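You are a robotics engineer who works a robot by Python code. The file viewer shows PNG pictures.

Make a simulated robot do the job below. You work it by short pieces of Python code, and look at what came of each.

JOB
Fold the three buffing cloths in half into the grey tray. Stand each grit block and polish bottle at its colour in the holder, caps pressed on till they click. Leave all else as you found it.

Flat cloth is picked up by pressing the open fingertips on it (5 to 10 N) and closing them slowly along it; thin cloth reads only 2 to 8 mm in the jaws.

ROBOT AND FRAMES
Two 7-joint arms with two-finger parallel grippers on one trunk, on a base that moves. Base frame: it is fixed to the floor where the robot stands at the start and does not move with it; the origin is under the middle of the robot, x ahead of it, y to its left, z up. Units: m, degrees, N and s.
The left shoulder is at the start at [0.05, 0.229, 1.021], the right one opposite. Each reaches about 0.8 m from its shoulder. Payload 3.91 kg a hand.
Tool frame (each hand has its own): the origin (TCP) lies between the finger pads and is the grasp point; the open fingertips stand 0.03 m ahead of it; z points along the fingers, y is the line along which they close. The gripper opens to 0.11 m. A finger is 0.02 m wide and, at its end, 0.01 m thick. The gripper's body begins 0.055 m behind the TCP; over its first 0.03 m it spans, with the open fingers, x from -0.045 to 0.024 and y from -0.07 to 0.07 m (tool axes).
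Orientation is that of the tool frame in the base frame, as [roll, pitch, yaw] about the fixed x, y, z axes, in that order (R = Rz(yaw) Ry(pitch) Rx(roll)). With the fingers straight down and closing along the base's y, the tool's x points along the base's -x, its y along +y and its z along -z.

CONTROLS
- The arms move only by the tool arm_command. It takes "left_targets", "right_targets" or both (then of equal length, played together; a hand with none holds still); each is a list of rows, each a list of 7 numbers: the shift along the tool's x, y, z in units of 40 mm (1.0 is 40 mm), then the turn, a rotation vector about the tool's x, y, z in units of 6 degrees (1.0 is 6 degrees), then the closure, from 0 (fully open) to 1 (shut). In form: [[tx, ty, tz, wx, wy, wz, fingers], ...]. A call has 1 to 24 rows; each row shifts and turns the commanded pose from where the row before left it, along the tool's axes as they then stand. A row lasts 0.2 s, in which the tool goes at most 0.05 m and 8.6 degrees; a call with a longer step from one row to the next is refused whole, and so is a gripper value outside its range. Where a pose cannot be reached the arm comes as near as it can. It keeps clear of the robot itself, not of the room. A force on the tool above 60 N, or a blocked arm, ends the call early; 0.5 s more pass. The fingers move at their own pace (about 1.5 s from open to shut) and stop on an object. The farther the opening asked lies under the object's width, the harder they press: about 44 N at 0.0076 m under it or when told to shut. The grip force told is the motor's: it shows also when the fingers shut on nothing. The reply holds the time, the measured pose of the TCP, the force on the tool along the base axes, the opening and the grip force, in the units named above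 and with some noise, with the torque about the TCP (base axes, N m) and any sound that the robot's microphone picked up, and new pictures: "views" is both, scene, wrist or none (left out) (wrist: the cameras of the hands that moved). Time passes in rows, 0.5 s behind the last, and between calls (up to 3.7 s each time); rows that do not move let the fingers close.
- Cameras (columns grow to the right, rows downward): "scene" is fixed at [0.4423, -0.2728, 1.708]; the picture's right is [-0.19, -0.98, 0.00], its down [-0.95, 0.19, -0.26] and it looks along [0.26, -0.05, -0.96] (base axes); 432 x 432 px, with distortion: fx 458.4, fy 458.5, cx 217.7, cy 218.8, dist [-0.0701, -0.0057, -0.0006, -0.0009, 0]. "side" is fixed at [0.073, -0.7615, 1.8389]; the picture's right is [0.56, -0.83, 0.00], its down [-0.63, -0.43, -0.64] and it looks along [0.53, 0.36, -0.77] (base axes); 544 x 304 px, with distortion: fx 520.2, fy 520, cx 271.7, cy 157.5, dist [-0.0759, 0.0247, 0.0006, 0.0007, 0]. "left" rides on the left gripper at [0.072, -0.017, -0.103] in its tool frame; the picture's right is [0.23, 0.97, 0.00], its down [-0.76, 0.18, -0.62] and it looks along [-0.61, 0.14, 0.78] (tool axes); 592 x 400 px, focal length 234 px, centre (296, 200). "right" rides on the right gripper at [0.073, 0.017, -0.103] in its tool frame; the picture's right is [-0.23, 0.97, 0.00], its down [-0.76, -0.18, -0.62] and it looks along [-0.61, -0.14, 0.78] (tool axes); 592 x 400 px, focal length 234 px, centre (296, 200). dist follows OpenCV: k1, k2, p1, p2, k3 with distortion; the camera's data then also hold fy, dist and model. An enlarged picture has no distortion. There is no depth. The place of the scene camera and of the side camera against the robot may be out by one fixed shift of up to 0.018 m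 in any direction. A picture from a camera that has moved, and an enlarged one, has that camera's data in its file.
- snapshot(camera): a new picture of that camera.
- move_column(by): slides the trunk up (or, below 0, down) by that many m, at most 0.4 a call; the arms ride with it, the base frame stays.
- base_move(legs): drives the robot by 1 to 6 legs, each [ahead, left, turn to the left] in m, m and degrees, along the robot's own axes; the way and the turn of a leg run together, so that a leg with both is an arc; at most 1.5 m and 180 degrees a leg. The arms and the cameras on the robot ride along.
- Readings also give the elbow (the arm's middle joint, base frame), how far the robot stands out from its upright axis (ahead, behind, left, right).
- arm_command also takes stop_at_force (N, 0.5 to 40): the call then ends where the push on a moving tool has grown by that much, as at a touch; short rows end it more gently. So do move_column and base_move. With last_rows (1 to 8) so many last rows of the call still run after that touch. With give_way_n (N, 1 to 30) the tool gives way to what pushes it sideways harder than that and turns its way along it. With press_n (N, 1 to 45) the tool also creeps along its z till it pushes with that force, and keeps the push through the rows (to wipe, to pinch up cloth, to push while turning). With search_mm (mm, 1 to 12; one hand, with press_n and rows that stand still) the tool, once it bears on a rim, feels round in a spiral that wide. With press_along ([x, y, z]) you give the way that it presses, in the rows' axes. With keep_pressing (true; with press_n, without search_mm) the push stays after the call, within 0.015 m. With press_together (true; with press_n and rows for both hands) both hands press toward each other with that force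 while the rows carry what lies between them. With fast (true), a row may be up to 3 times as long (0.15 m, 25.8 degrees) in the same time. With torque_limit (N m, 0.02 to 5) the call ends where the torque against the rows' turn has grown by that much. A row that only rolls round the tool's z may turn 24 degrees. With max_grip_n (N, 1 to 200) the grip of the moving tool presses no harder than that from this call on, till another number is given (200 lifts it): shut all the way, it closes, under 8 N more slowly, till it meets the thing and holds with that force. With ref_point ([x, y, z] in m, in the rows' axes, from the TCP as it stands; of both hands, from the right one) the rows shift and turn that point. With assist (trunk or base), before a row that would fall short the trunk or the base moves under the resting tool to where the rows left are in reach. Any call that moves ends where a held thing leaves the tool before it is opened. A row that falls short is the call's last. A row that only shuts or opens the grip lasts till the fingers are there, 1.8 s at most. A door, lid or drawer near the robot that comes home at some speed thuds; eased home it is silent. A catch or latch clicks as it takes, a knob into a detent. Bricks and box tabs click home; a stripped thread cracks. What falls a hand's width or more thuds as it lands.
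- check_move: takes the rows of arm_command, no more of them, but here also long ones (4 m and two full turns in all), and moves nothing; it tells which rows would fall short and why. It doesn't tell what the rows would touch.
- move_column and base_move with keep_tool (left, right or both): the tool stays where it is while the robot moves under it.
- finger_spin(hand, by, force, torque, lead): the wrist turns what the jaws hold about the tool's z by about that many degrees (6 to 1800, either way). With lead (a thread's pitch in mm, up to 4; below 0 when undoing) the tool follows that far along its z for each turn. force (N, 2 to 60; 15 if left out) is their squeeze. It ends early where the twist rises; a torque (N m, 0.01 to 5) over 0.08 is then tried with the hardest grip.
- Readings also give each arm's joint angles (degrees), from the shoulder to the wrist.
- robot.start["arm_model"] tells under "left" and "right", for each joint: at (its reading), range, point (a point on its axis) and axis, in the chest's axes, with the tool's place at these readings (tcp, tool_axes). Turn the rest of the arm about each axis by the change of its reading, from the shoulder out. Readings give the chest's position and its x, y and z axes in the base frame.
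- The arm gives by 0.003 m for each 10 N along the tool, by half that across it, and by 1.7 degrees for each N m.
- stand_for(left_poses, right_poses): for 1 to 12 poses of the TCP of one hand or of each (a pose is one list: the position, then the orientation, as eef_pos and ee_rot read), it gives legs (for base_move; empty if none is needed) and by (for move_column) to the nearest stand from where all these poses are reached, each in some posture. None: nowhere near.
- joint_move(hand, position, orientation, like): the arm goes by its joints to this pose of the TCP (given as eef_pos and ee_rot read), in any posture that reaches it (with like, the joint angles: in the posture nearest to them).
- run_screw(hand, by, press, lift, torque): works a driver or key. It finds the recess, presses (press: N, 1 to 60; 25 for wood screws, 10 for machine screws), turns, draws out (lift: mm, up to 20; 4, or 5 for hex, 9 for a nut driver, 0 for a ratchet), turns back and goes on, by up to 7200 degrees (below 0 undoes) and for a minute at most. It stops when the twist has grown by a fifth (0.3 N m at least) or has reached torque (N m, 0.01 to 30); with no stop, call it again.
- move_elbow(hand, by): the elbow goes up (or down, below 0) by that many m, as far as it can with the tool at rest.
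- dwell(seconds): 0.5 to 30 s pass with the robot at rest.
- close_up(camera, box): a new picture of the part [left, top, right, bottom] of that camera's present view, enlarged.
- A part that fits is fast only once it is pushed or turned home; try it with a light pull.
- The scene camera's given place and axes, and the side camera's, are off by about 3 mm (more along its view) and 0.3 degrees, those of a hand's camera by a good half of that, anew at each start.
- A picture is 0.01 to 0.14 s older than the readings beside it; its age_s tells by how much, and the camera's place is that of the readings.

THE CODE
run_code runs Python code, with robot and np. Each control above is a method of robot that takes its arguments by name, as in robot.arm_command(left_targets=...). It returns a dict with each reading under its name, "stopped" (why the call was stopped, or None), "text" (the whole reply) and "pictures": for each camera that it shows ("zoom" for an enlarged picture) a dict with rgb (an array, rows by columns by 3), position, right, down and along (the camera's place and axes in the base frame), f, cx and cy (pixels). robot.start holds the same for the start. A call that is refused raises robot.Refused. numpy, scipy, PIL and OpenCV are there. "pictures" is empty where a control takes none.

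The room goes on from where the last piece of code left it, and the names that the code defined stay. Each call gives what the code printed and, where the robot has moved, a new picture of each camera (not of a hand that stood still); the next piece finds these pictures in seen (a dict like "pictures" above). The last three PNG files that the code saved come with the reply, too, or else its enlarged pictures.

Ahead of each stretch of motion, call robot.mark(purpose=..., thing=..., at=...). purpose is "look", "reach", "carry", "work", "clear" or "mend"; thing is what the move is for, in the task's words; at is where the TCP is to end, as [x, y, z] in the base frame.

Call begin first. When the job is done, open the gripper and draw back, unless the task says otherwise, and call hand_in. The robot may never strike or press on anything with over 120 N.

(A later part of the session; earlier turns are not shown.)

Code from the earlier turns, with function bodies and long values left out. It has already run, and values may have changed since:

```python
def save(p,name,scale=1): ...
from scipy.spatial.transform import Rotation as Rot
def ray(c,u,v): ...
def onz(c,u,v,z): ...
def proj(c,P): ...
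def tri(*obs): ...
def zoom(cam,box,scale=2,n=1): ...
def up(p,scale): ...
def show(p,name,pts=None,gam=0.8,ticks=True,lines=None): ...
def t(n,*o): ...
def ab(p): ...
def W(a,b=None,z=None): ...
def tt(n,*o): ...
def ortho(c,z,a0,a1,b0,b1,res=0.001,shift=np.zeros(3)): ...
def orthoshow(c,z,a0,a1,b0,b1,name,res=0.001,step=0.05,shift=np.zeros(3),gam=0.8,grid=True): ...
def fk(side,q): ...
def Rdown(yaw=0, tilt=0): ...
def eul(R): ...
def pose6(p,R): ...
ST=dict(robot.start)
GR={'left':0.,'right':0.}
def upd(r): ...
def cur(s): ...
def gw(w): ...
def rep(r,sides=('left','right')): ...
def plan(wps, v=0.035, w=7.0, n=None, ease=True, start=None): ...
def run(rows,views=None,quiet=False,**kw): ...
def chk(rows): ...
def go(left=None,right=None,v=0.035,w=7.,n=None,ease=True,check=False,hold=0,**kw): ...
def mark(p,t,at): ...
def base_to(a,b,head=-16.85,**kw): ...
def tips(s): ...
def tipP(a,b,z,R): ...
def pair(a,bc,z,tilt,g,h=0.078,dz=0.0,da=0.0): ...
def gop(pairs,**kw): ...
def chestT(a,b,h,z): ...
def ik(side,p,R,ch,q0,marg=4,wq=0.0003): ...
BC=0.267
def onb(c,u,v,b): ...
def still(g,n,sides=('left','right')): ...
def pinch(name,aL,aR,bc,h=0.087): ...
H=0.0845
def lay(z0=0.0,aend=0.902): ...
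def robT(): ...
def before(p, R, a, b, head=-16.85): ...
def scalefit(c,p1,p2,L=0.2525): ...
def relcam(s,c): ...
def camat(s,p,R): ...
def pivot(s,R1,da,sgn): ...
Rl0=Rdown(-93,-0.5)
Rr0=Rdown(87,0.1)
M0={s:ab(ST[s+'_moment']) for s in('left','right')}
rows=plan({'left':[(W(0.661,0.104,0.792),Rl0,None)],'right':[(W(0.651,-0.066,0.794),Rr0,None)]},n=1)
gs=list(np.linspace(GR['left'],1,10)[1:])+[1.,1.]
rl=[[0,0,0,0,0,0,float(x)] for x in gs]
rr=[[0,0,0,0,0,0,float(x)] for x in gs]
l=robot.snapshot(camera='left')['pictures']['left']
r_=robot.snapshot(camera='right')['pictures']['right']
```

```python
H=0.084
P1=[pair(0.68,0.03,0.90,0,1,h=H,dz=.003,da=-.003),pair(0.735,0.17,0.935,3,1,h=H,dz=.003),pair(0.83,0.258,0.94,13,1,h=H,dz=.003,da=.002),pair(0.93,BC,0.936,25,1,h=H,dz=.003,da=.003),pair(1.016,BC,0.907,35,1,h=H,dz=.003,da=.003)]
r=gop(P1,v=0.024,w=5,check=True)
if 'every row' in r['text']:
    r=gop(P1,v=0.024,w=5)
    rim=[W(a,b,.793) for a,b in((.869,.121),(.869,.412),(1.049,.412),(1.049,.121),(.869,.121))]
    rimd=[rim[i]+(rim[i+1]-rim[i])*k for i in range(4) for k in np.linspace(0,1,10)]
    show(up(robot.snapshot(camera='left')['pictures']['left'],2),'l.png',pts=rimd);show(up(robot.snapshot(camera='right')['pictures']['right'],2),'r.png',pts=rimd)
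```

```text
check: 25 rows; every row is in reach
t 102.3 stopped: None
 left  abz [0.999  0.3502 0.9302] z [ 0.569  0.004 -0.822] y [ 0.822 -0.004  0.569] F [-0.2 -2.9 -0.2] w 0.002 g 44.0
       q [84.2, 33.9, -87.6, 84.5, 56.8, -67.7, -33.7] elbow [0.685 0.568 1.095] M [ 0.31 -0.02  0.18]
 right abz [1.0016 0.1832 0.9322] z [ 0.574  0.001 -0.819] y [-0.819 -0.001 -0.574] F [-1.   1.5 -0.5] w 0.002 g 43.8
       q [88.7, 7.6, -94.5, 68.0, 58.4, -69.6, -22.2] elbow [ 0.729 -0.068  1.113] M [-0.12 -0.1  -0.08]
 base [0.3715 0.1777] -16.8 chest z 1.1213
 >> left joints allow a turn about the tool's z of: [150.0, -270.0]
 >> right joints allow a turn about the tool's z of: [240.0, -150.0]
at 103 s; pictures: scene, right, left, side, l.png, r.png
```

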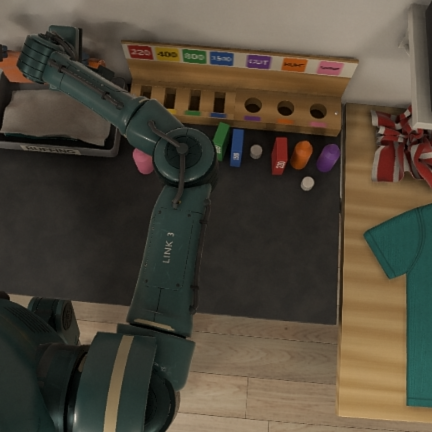

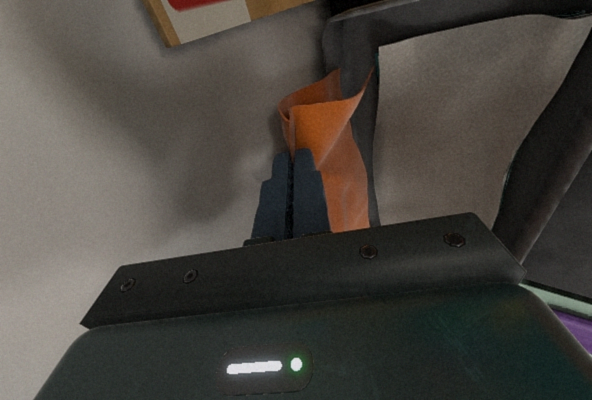

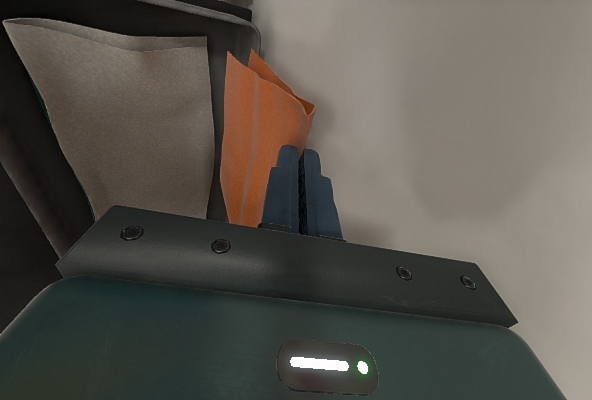

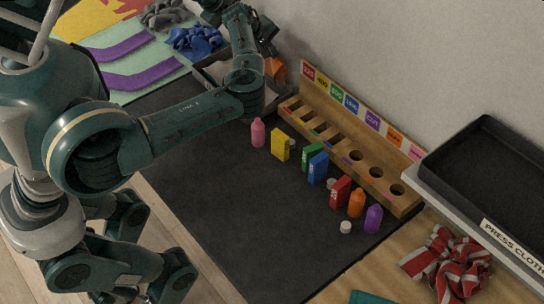

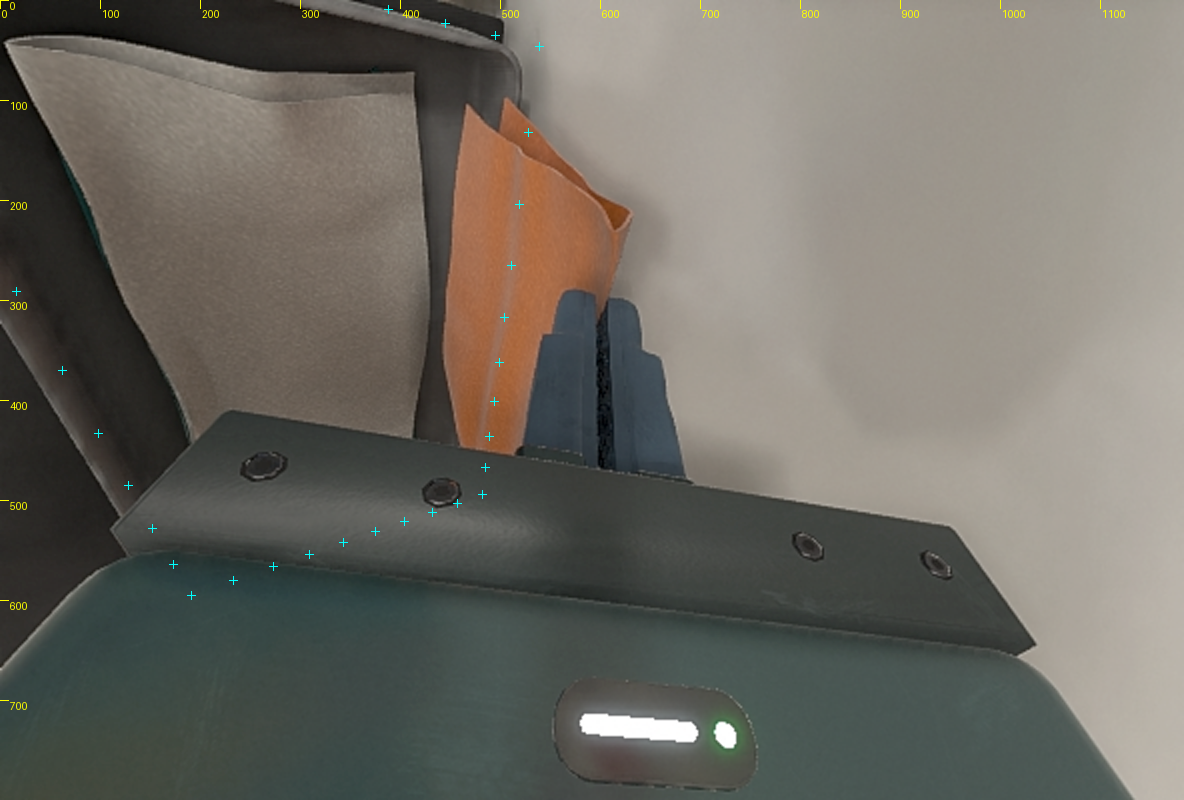

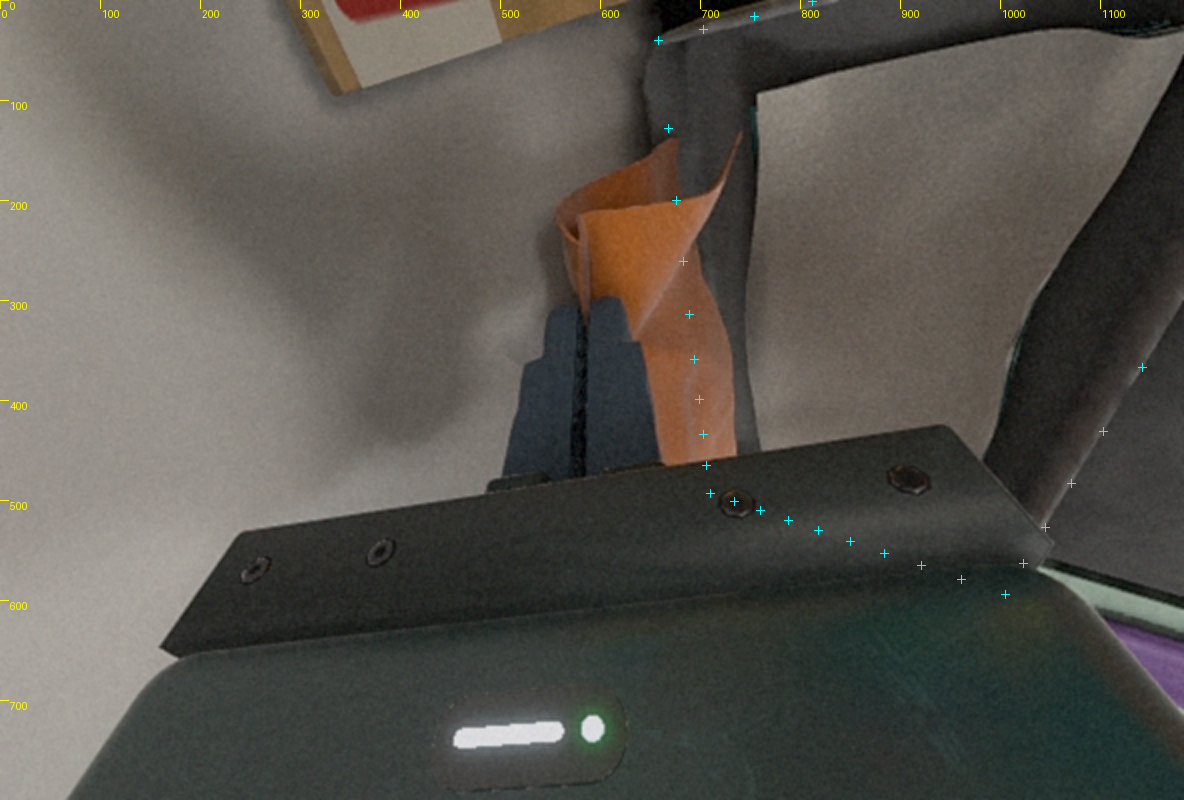

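```python
mark('work','orange buffing cloth',tipP(0.901,BC+H,0.782,Rdown(-90,17)))
r=gop(lay(0.004,0.900),v=0.012,w=4)
show(zoom('left',[250,60,460,250],1.5,2),'l.png',gam=0.8);show(zoom('right',[110,60,340,250],1.5,2),'r.png',gam=0.7)
```

```text
t 106.5 stopped: None
 left  abz [0.8918 0.3504 0.8099] z [ 0.292 -0.002 -0.956] y [ 0.956 -0.     0.292] F [ 0.2 -1.9  0.2] w 0.002 g 44.4
       q [74.7, 38.5, -92.5, 94.9, 61.7, -70.3, -28.2] elbow [0.663 0.589 1.053] M [ 0.23 -0.03  0.05]
 right abz [0.8979 0.1824 0.8145] z [ 0.291 -0.006 -0.957] y [-0.957  0.003 -0.291] F [-0.2  0.4  0.8] w 0.002 g 44.0
       q [79.4, 10.5, -98.3, 78.2, 65.0, -72.9, -16.1] elbow [ 0.721 -0.083  1.061] M [-0.   -0.05  0.  ]
 base [0.3715 0.1777] -16.8 chest z 1.121
 >> left joints allow a turn about the tool's z of: [150.0, -260.0]
 >> right joints allow a turn about the tool's z of: [240.0, -160.0]
at 106 s; pictures: scene, right, left, side, l.png, r.png
```

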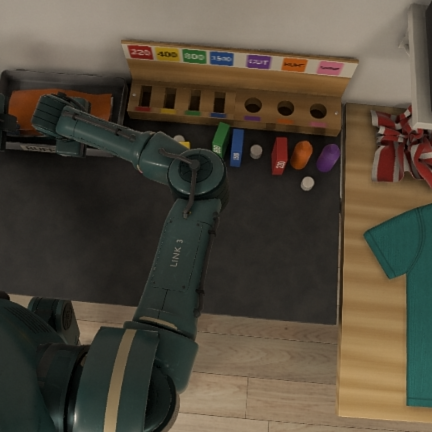

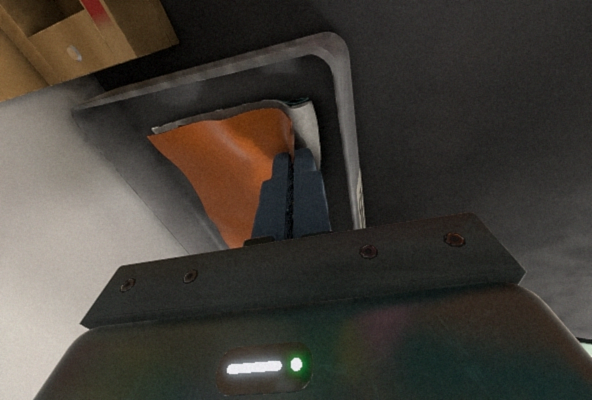

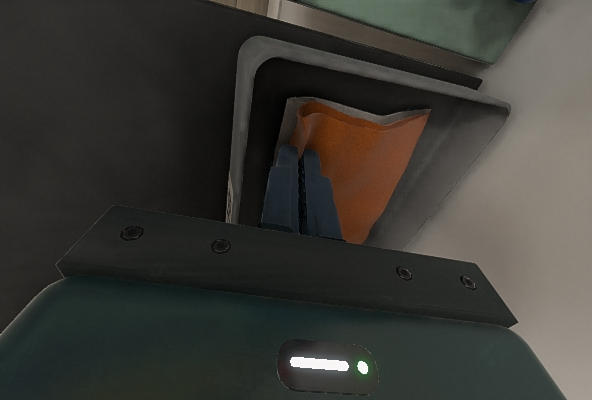

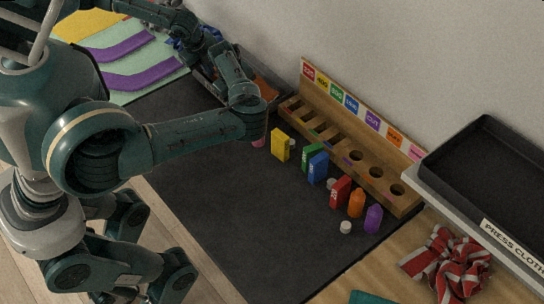

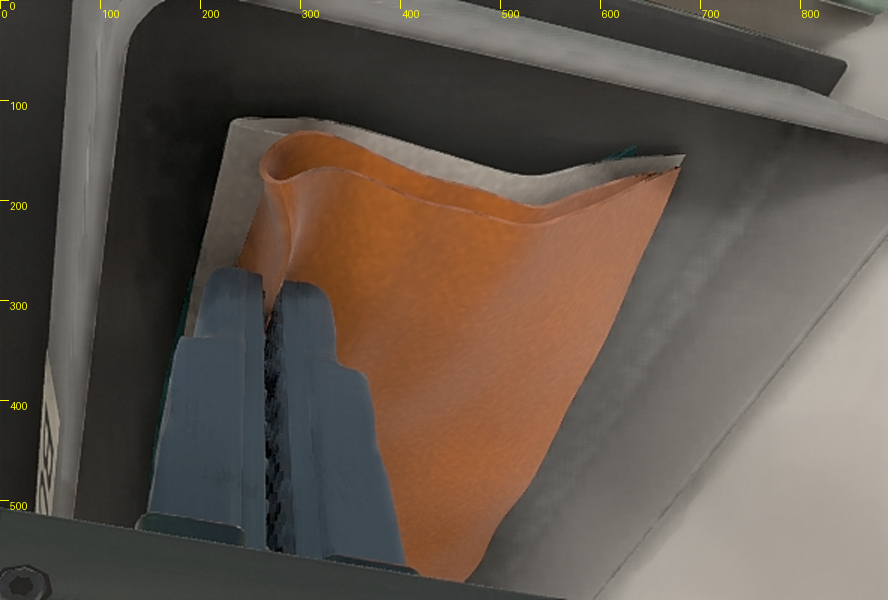

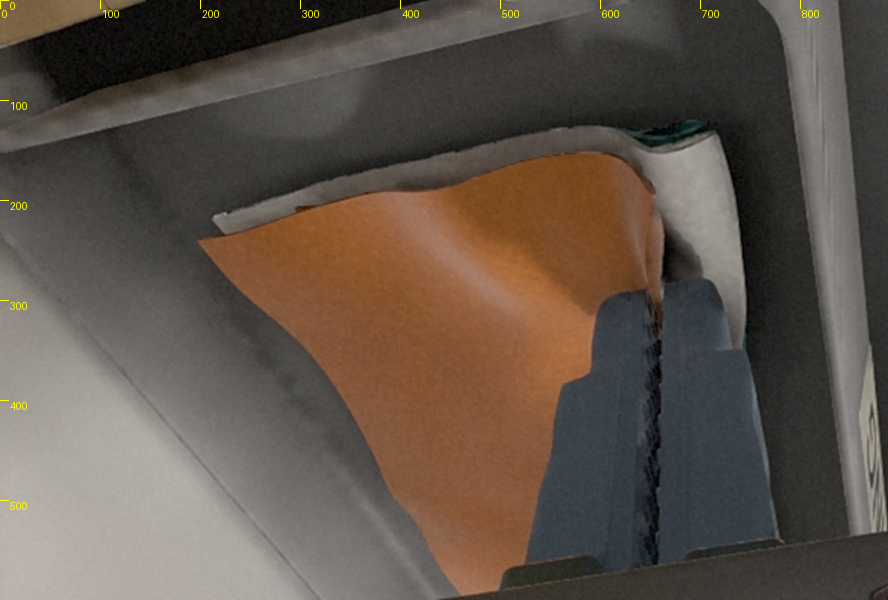

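```python
Z=zoom('right',[110,60,340,250],1.5,3)
print(ab(onz(Z,197,238,.772)),ab(onz(Z,296,207,.771)),'white',ab(onz(Z,213,215,.769)),'rim',ab(onz(Z,810,330,.795)))
show(zoom('right',[135,95,255,185],2,4),'r.png',gam=0.7)
show(zoom('scene',[60,75,130,145],2,4),'s.png',gam=0.7)
show(zoom('side',[235,60,305,130],2,4),'d.png',gam=0.7)
```

```text
[1.0382 0.1578 0.772 ] [1.0016 0.1539 0.771 ] white [1.0317 0.1535 0.769 ] rim [0.8774 0.1806 0.795 ]
at 106 s; pictures: r.png, s.png, d.png
```

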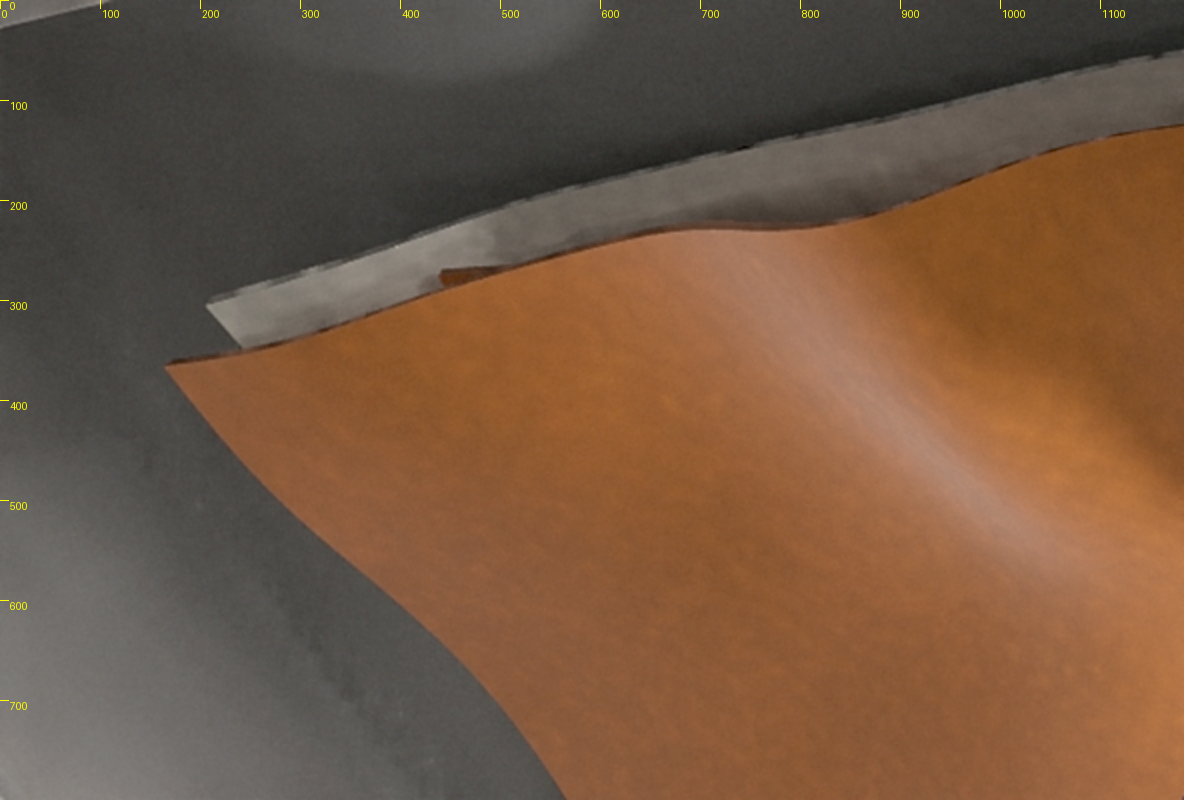

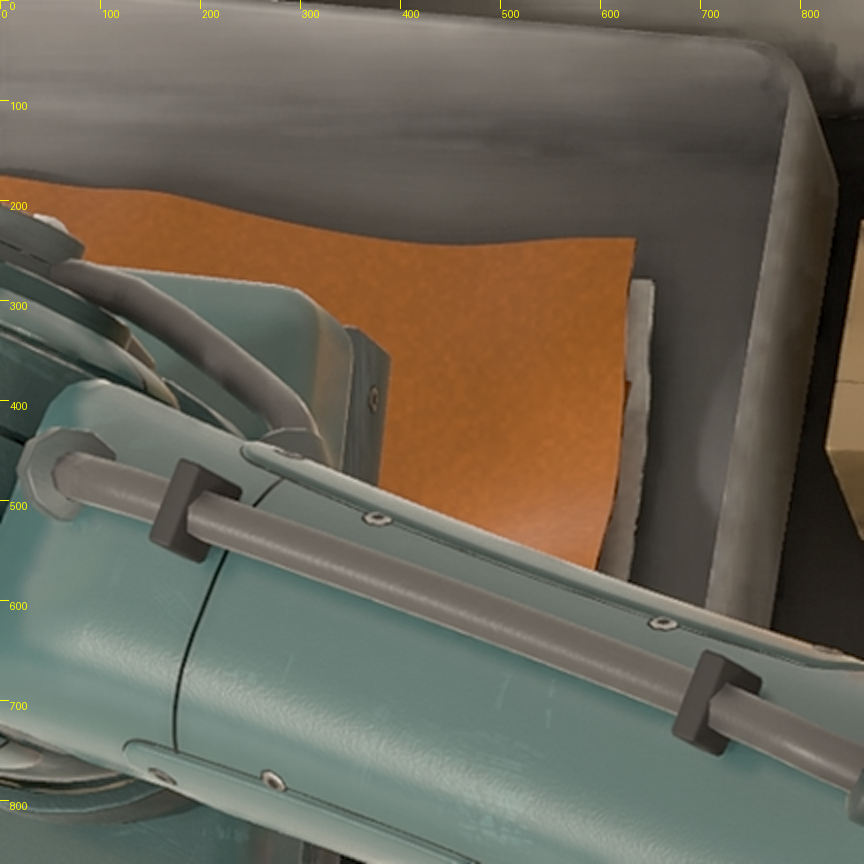

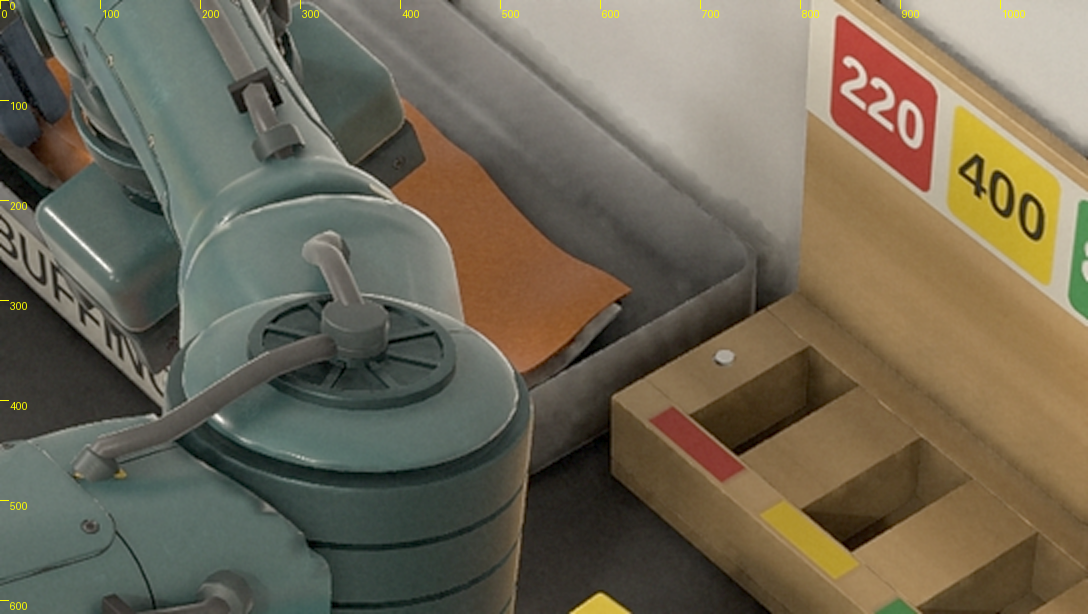

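```python
Rr=Rdown(90,15);Rl=Rdown(-90,17)
mark('work','orange buffing cloth',tipP(0.884,0.186,0.805,Rr))
r=go([(tipP(0.899,0.350,0.785,Rl),Rl,1),(tipP(0.897,0.350,0.786,Rl),Rl,1)],[(tipP(0.899,0.185,0.801,Rr),Rr,1),(tipP(0.882,0.186,0.806,Rr),Rr,1)],v=0.007)
Z=zoom('right',[110,60,340,250],1.5,3);show(Z,'r.png',gam=0.7)
show(zoom('left',[250,60,460,250],1.5,2),'l.png',gam=0.8)
```

```text
t 108.0 stopped: None
 left  abz [0.8887 0.3501 0.8155] z [ 0.294 -0.003 -0.956] y [0.956 0.002 0.294] F [ 0.1 -1.4 -0.3] w 0.002 g 43.4
       q [75.1, 39.0, -92.3, 96.1, 61.8, -71.1, -27.7] elbow [0.662 0.591 1.055] M [ 0.21 -0.04  0.05]
 right abz [0.8746 0.1856 0.8347] z [ 0.264  0.005 -0.965] y [-0.965 -0.003 -0.264] F [-0.2  0.4 -0.1] w 0.002 g 44.3
       q [80.8, 12.4, -96.6, 84.5, 66.8, -76.4, -13.7] elbow [ 0.722 -0.093  1.07 ] M [-0.04 -0.07  0.  ]
 base [0.3715 0.1778] -16.8 chest z 1.121
 >> left joints allow a turn about the tool's z of: [150.0, -260.0]
 >> right joints allow a turn about the tool's z of: [240.0, -160.0]
at 108 s; pictures: scene, right, left, side, r.png, l.png
```

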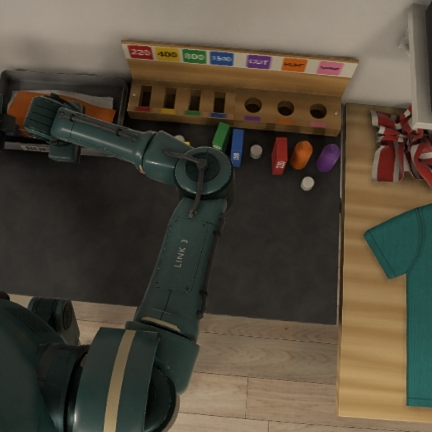

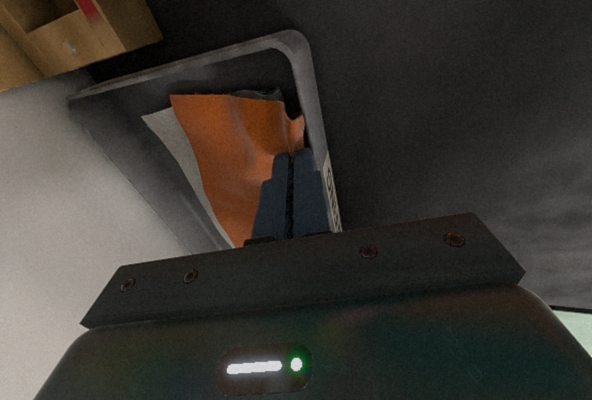

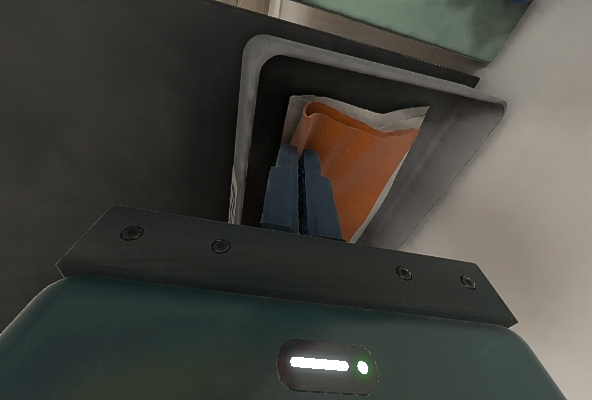

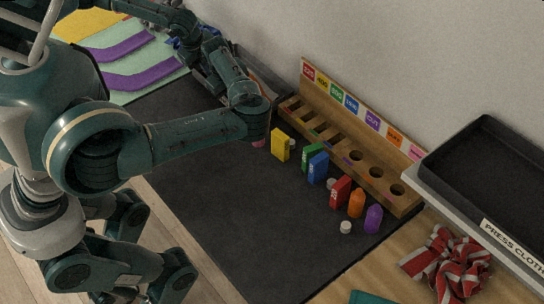

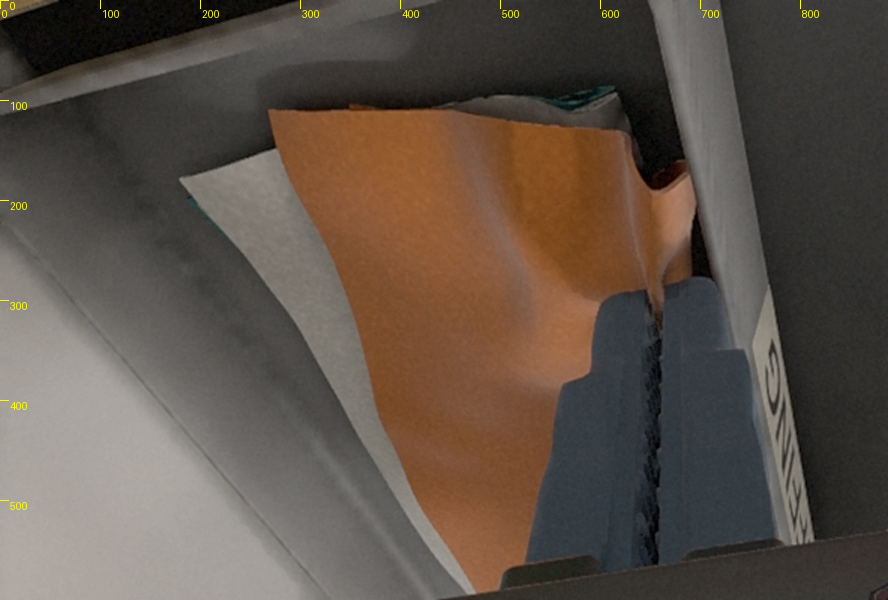

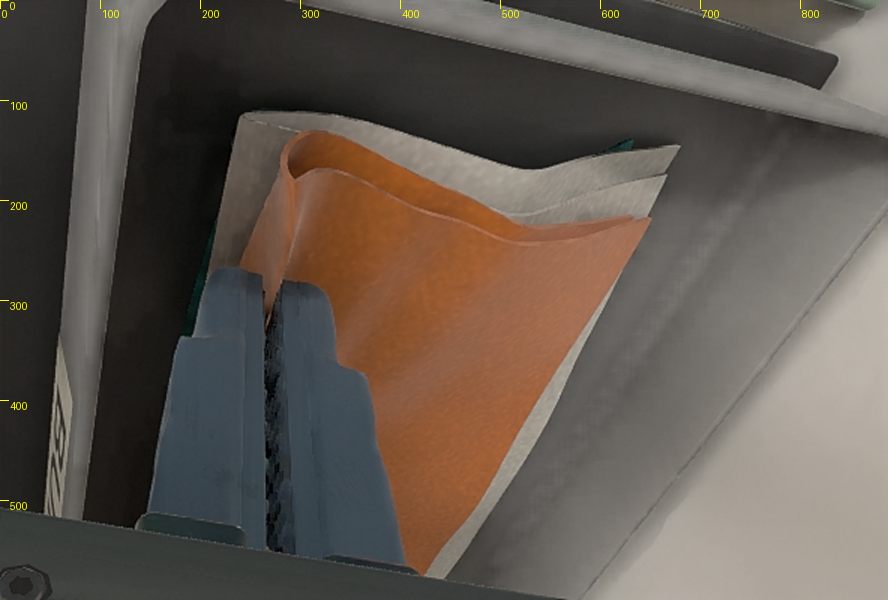

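```python
mark('mend','orange buffing cloth',tipP(1.005,BC+H,0.912,Rdown(-90,33)))
r=gop([pair(0.925,BC,0.845,22,1,h=H,dz=.005,da=0),pair(0.97,BC,0.895,29,1,h=H,dz=.003,da=.004),pair(1.008,BC,0.918,34,1,h=H,dz=.003,da=.005)],v=0.018,w=4)
show(zoom('right',[255,40,405,190],2,4),'r.png',gam=0.7)
show(zoom('side',[235,30,305,110],2,4),'d.png',gam=0.7)
show(zoom('scene',[0,30,130,130],2,4),'s.png',gam=0.7)
```

```text
t 110.7 stopped: None
 left  abz [0.9908 0.3503 0.9432] z [ 0.559 -0.    -0.829] y [ 0.829 -0.003  0.559] F [ 0.3 -2.8 -0.4] w 0.002 g 44.0
       q [85.8, 34.9, -87.4, 86.6, 58.7, -69.7, -33.6] elbow [0.682 0.572 1.102] M [0.31 0.02 0.18]
 right abz [0.996  0.1833 0.9458] z [ 0.553 -0.001 -0.833] y [-0.833 -0.002 -0.553] F [-0.6  0.6 -0.5] w 0.002 g 44.1
       q [90.2, 7.9, -93.5, 68.9, 60.7, -71.8, -23.1] elbow [ 0.728 -0.069  1.12 ] M [-0.03 -0.06 -0.03]
 base [0.3715 0.1778] -16.8 chest z 1.1206
 >> left joints allow a turn about the tool's z of: [140.0, -270.0]
 >> right joints allow a turn about the tool's z of: [240.0, -150.0]
at 112 s; pictures: scene, right, left, side, r.png, d.png, s.png
```

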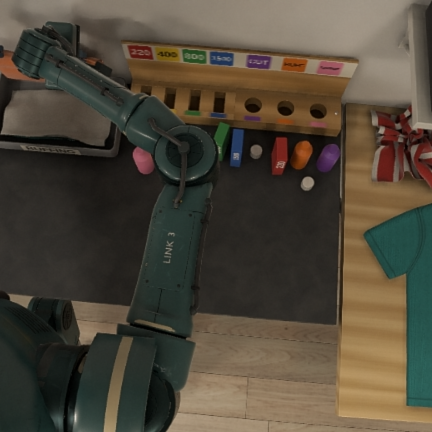

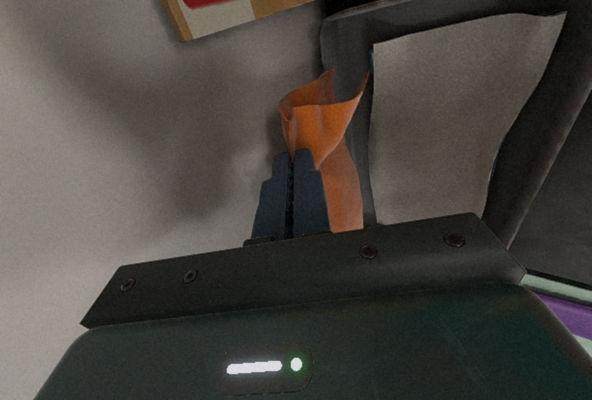

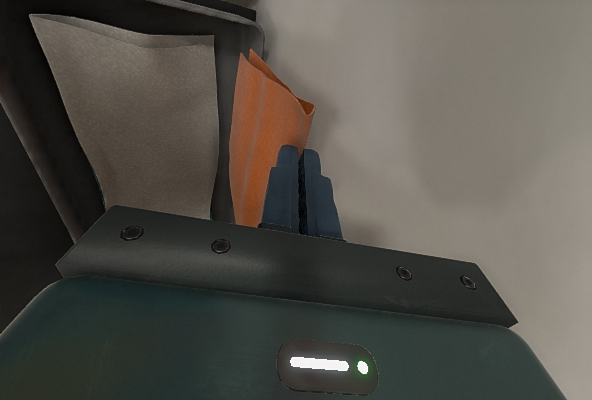

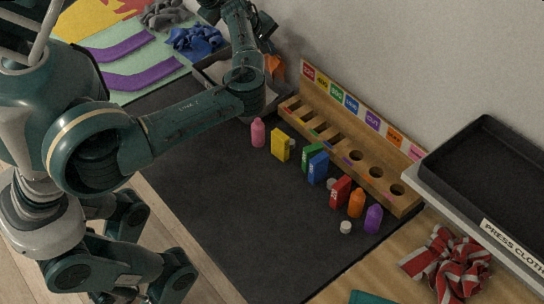

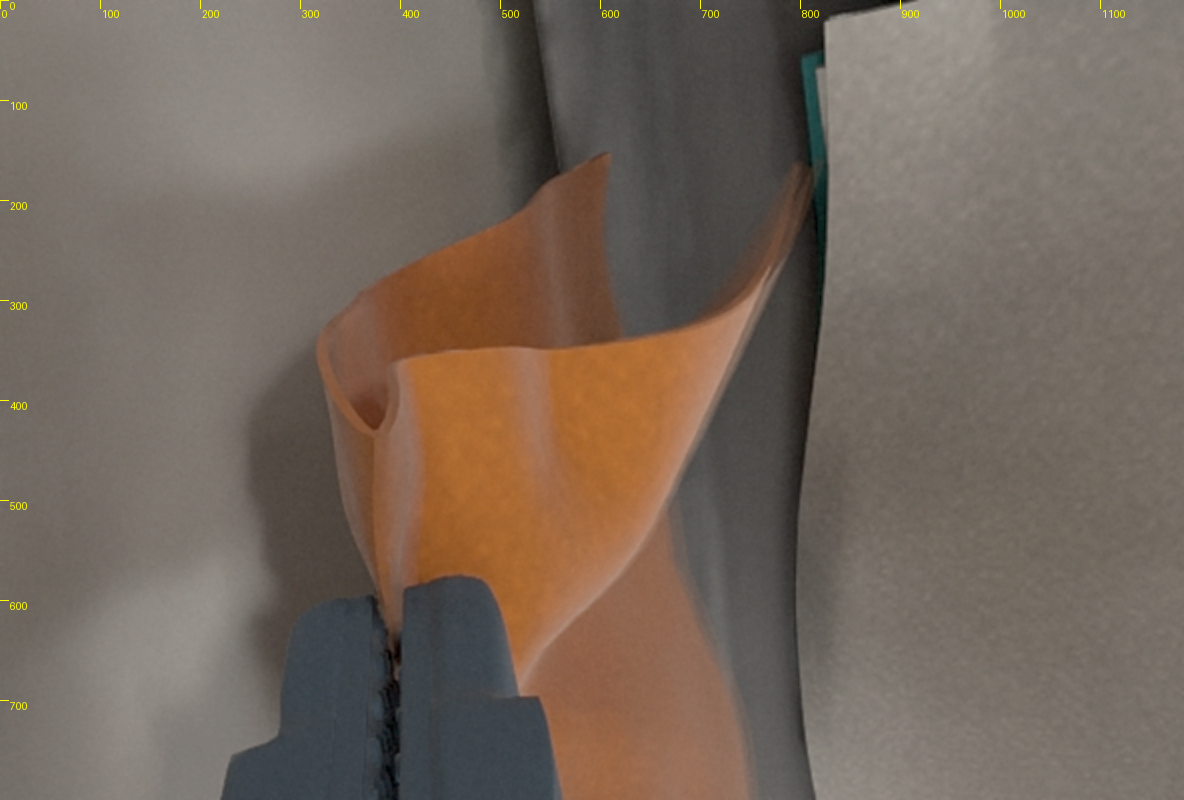

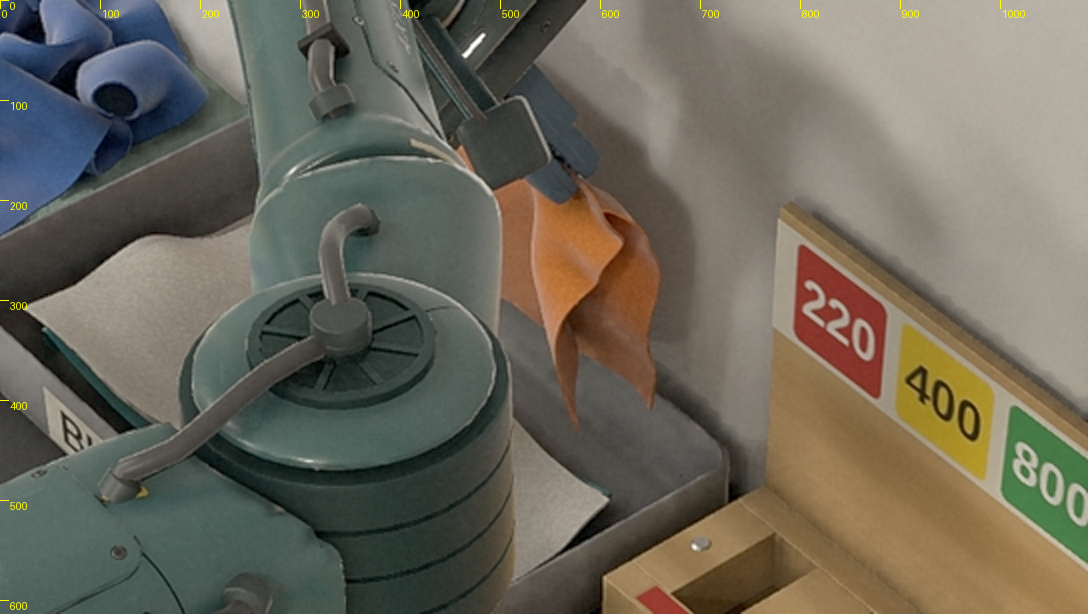

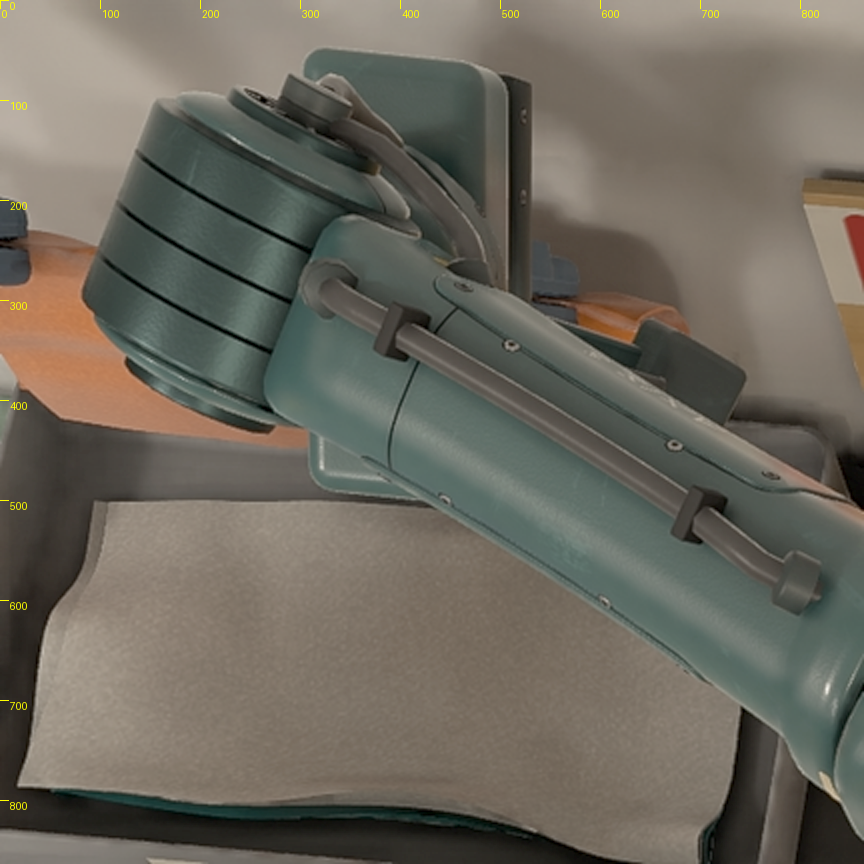

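```python
p,R=cur('right');tip=p+0.03*R[:,2]
def rolled(R,deg):return R@Rot.from_euler('y',deg,degrees=True).as_matrix()
R1=rolled(R,13);print(ab(R1[:,2]))
pl,Rl=cur('left')
r=go([(pl,Rl,1)],[(tip-0.03*R1[:,2],R1,1)],w=4,check=True)
if 'every row' in r['text']:
    r=go(None,[(tip-0.03*R1[:,2],R1,1)],w=4)
    show(zoom('right',[255,40,405,210],2,2),'r.png',gam=0.7)
    show(zoom('side',[235,30,305,110],2,2),'d.png',gam=0.7)
```

```text
[ 0.5394 -0.2259 -0.8112]
check: 5 rows; every row is in reach
t 113.3 stopped: None
 right abz [0.9965 0.1902 0.9456] z [ 0.539 -0.23  -0.81 ] y [-0.832  0.004 -0.555] F [-0.9  1.1 -1.1] w 0.002 g 44.2
       q [91.5, -2.1, -97.3, 58.2, 59.1, -81.6, -21.1] elbow [ 0.728 -0.016  1.126] M [-0.03 -0.12  0.03]
 base [0.3715 0.1778] -16.8 chest z 1.1206
 >> right joints allow a turn about the tool's z of: [230.0, -150.0]
at 114 s; pictures: scene, right, side, r.png, d.png
```

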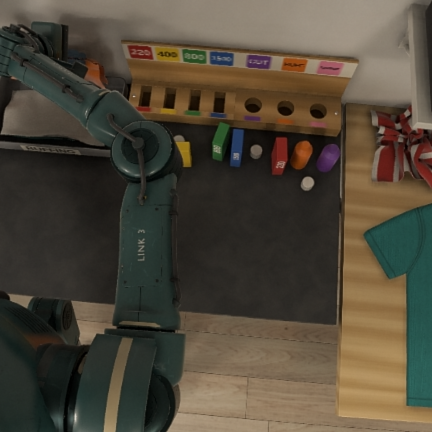

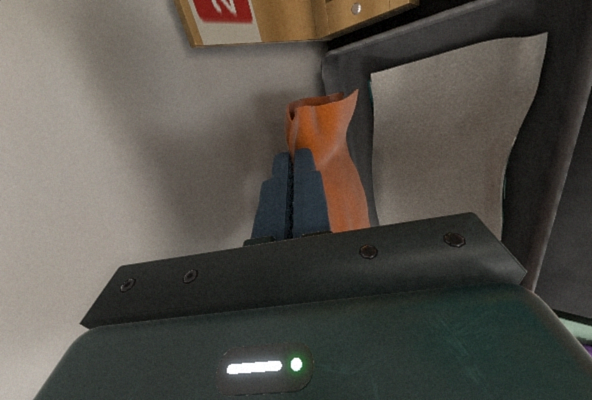

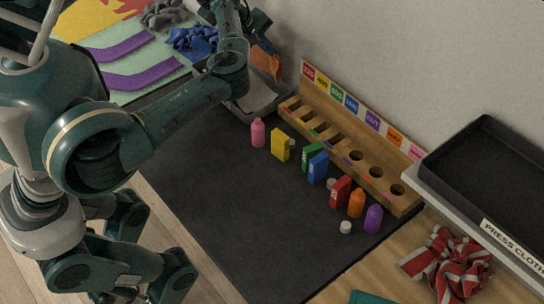

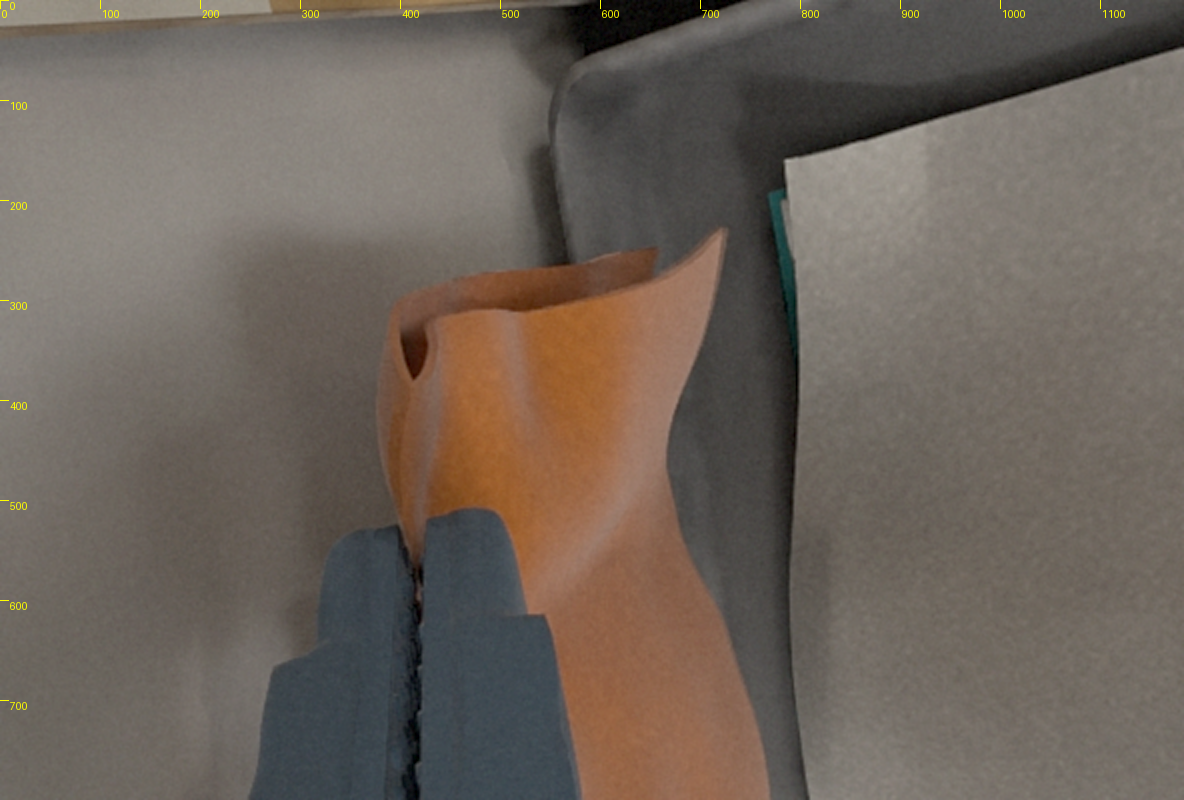

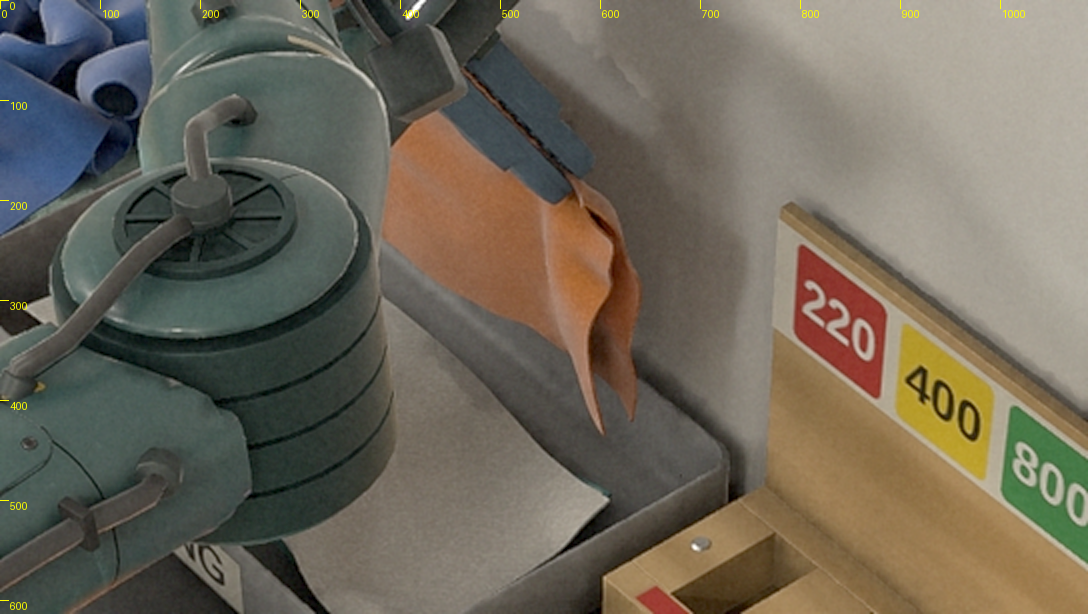

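```python
def pair2(a,z,tilt,g=1,da=0.005,roll=13,bc=BC):
    Rl=Rdown(-90,tilt);Rr=rolled(Rdown(90,tilt),roll)
    return (tipP(a,bc+H,z,Rl),Rl,g),(tipP(a+da,bc-H,z+.003,Rr),Rr,g)
mark('work','orange buffing cloth',tipP(0.900,BC+H,0.783,Rdown(-90,17)))
P=[pair2(1.010,0.903,34),pair2(0.994,0.878,33),pair2(0.953,0.837,28),pair2(0.918,0.801,21),pair2(0.899,0.783,16,da=0.007)]
r=gop(P,v=0.012,w=4,check=True)
if 'every row' in r['text']:
    r=gop(P,v=0.012,w=4)
    Z=zoom('right',[110,60,340,250],1.5,3);show(Z,'r.png',gam=0.7)
    show(zoom('left',[250,60,460,250],1.5,2),'l.png',gam=0.8)
```

```text
check: 16 rows; every row is in reach
t 117.5 stopped: None
 left  abz [0.8907 0.3512 0.811 ] z [ 0.279 -0.001 -0.96 ] y [ 0.96  -0.004  0.279] F [-0.2 -2.1 -0.2] w 0.002 g 45.0
       q [74.7, 38.5, -92.2, 94.6, 62.5, -71.0, -29.0] elbow [0.663 0.589 1.053] M [ 0.16 -0.08  0.04]
 right abz [0.8976 0.1898 0.813 ] z [ 0.273 -0.219 -0.937] y [-0.96  -0.003 -0.279] F [-0.5  1.1  0.3] w 0.002 g 44.0
       q [79.4, 1.4, -99.8, 68.6, 64.1, -83.8, -16.0] elbow [ 0.723 -0.034  1.061] M [-0.   -0.14  0.03]
 base [0.3715 0.1777] -16.8 chest z 1.1213
 >> left joints allow a turn about the tool's z of: [150.0, -260.0]
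 >> right joints allow a turn about the tool's z of: [230.0, -160.0]
at 117 s; pictures: scene, right, left, side, r.png, l.png
```

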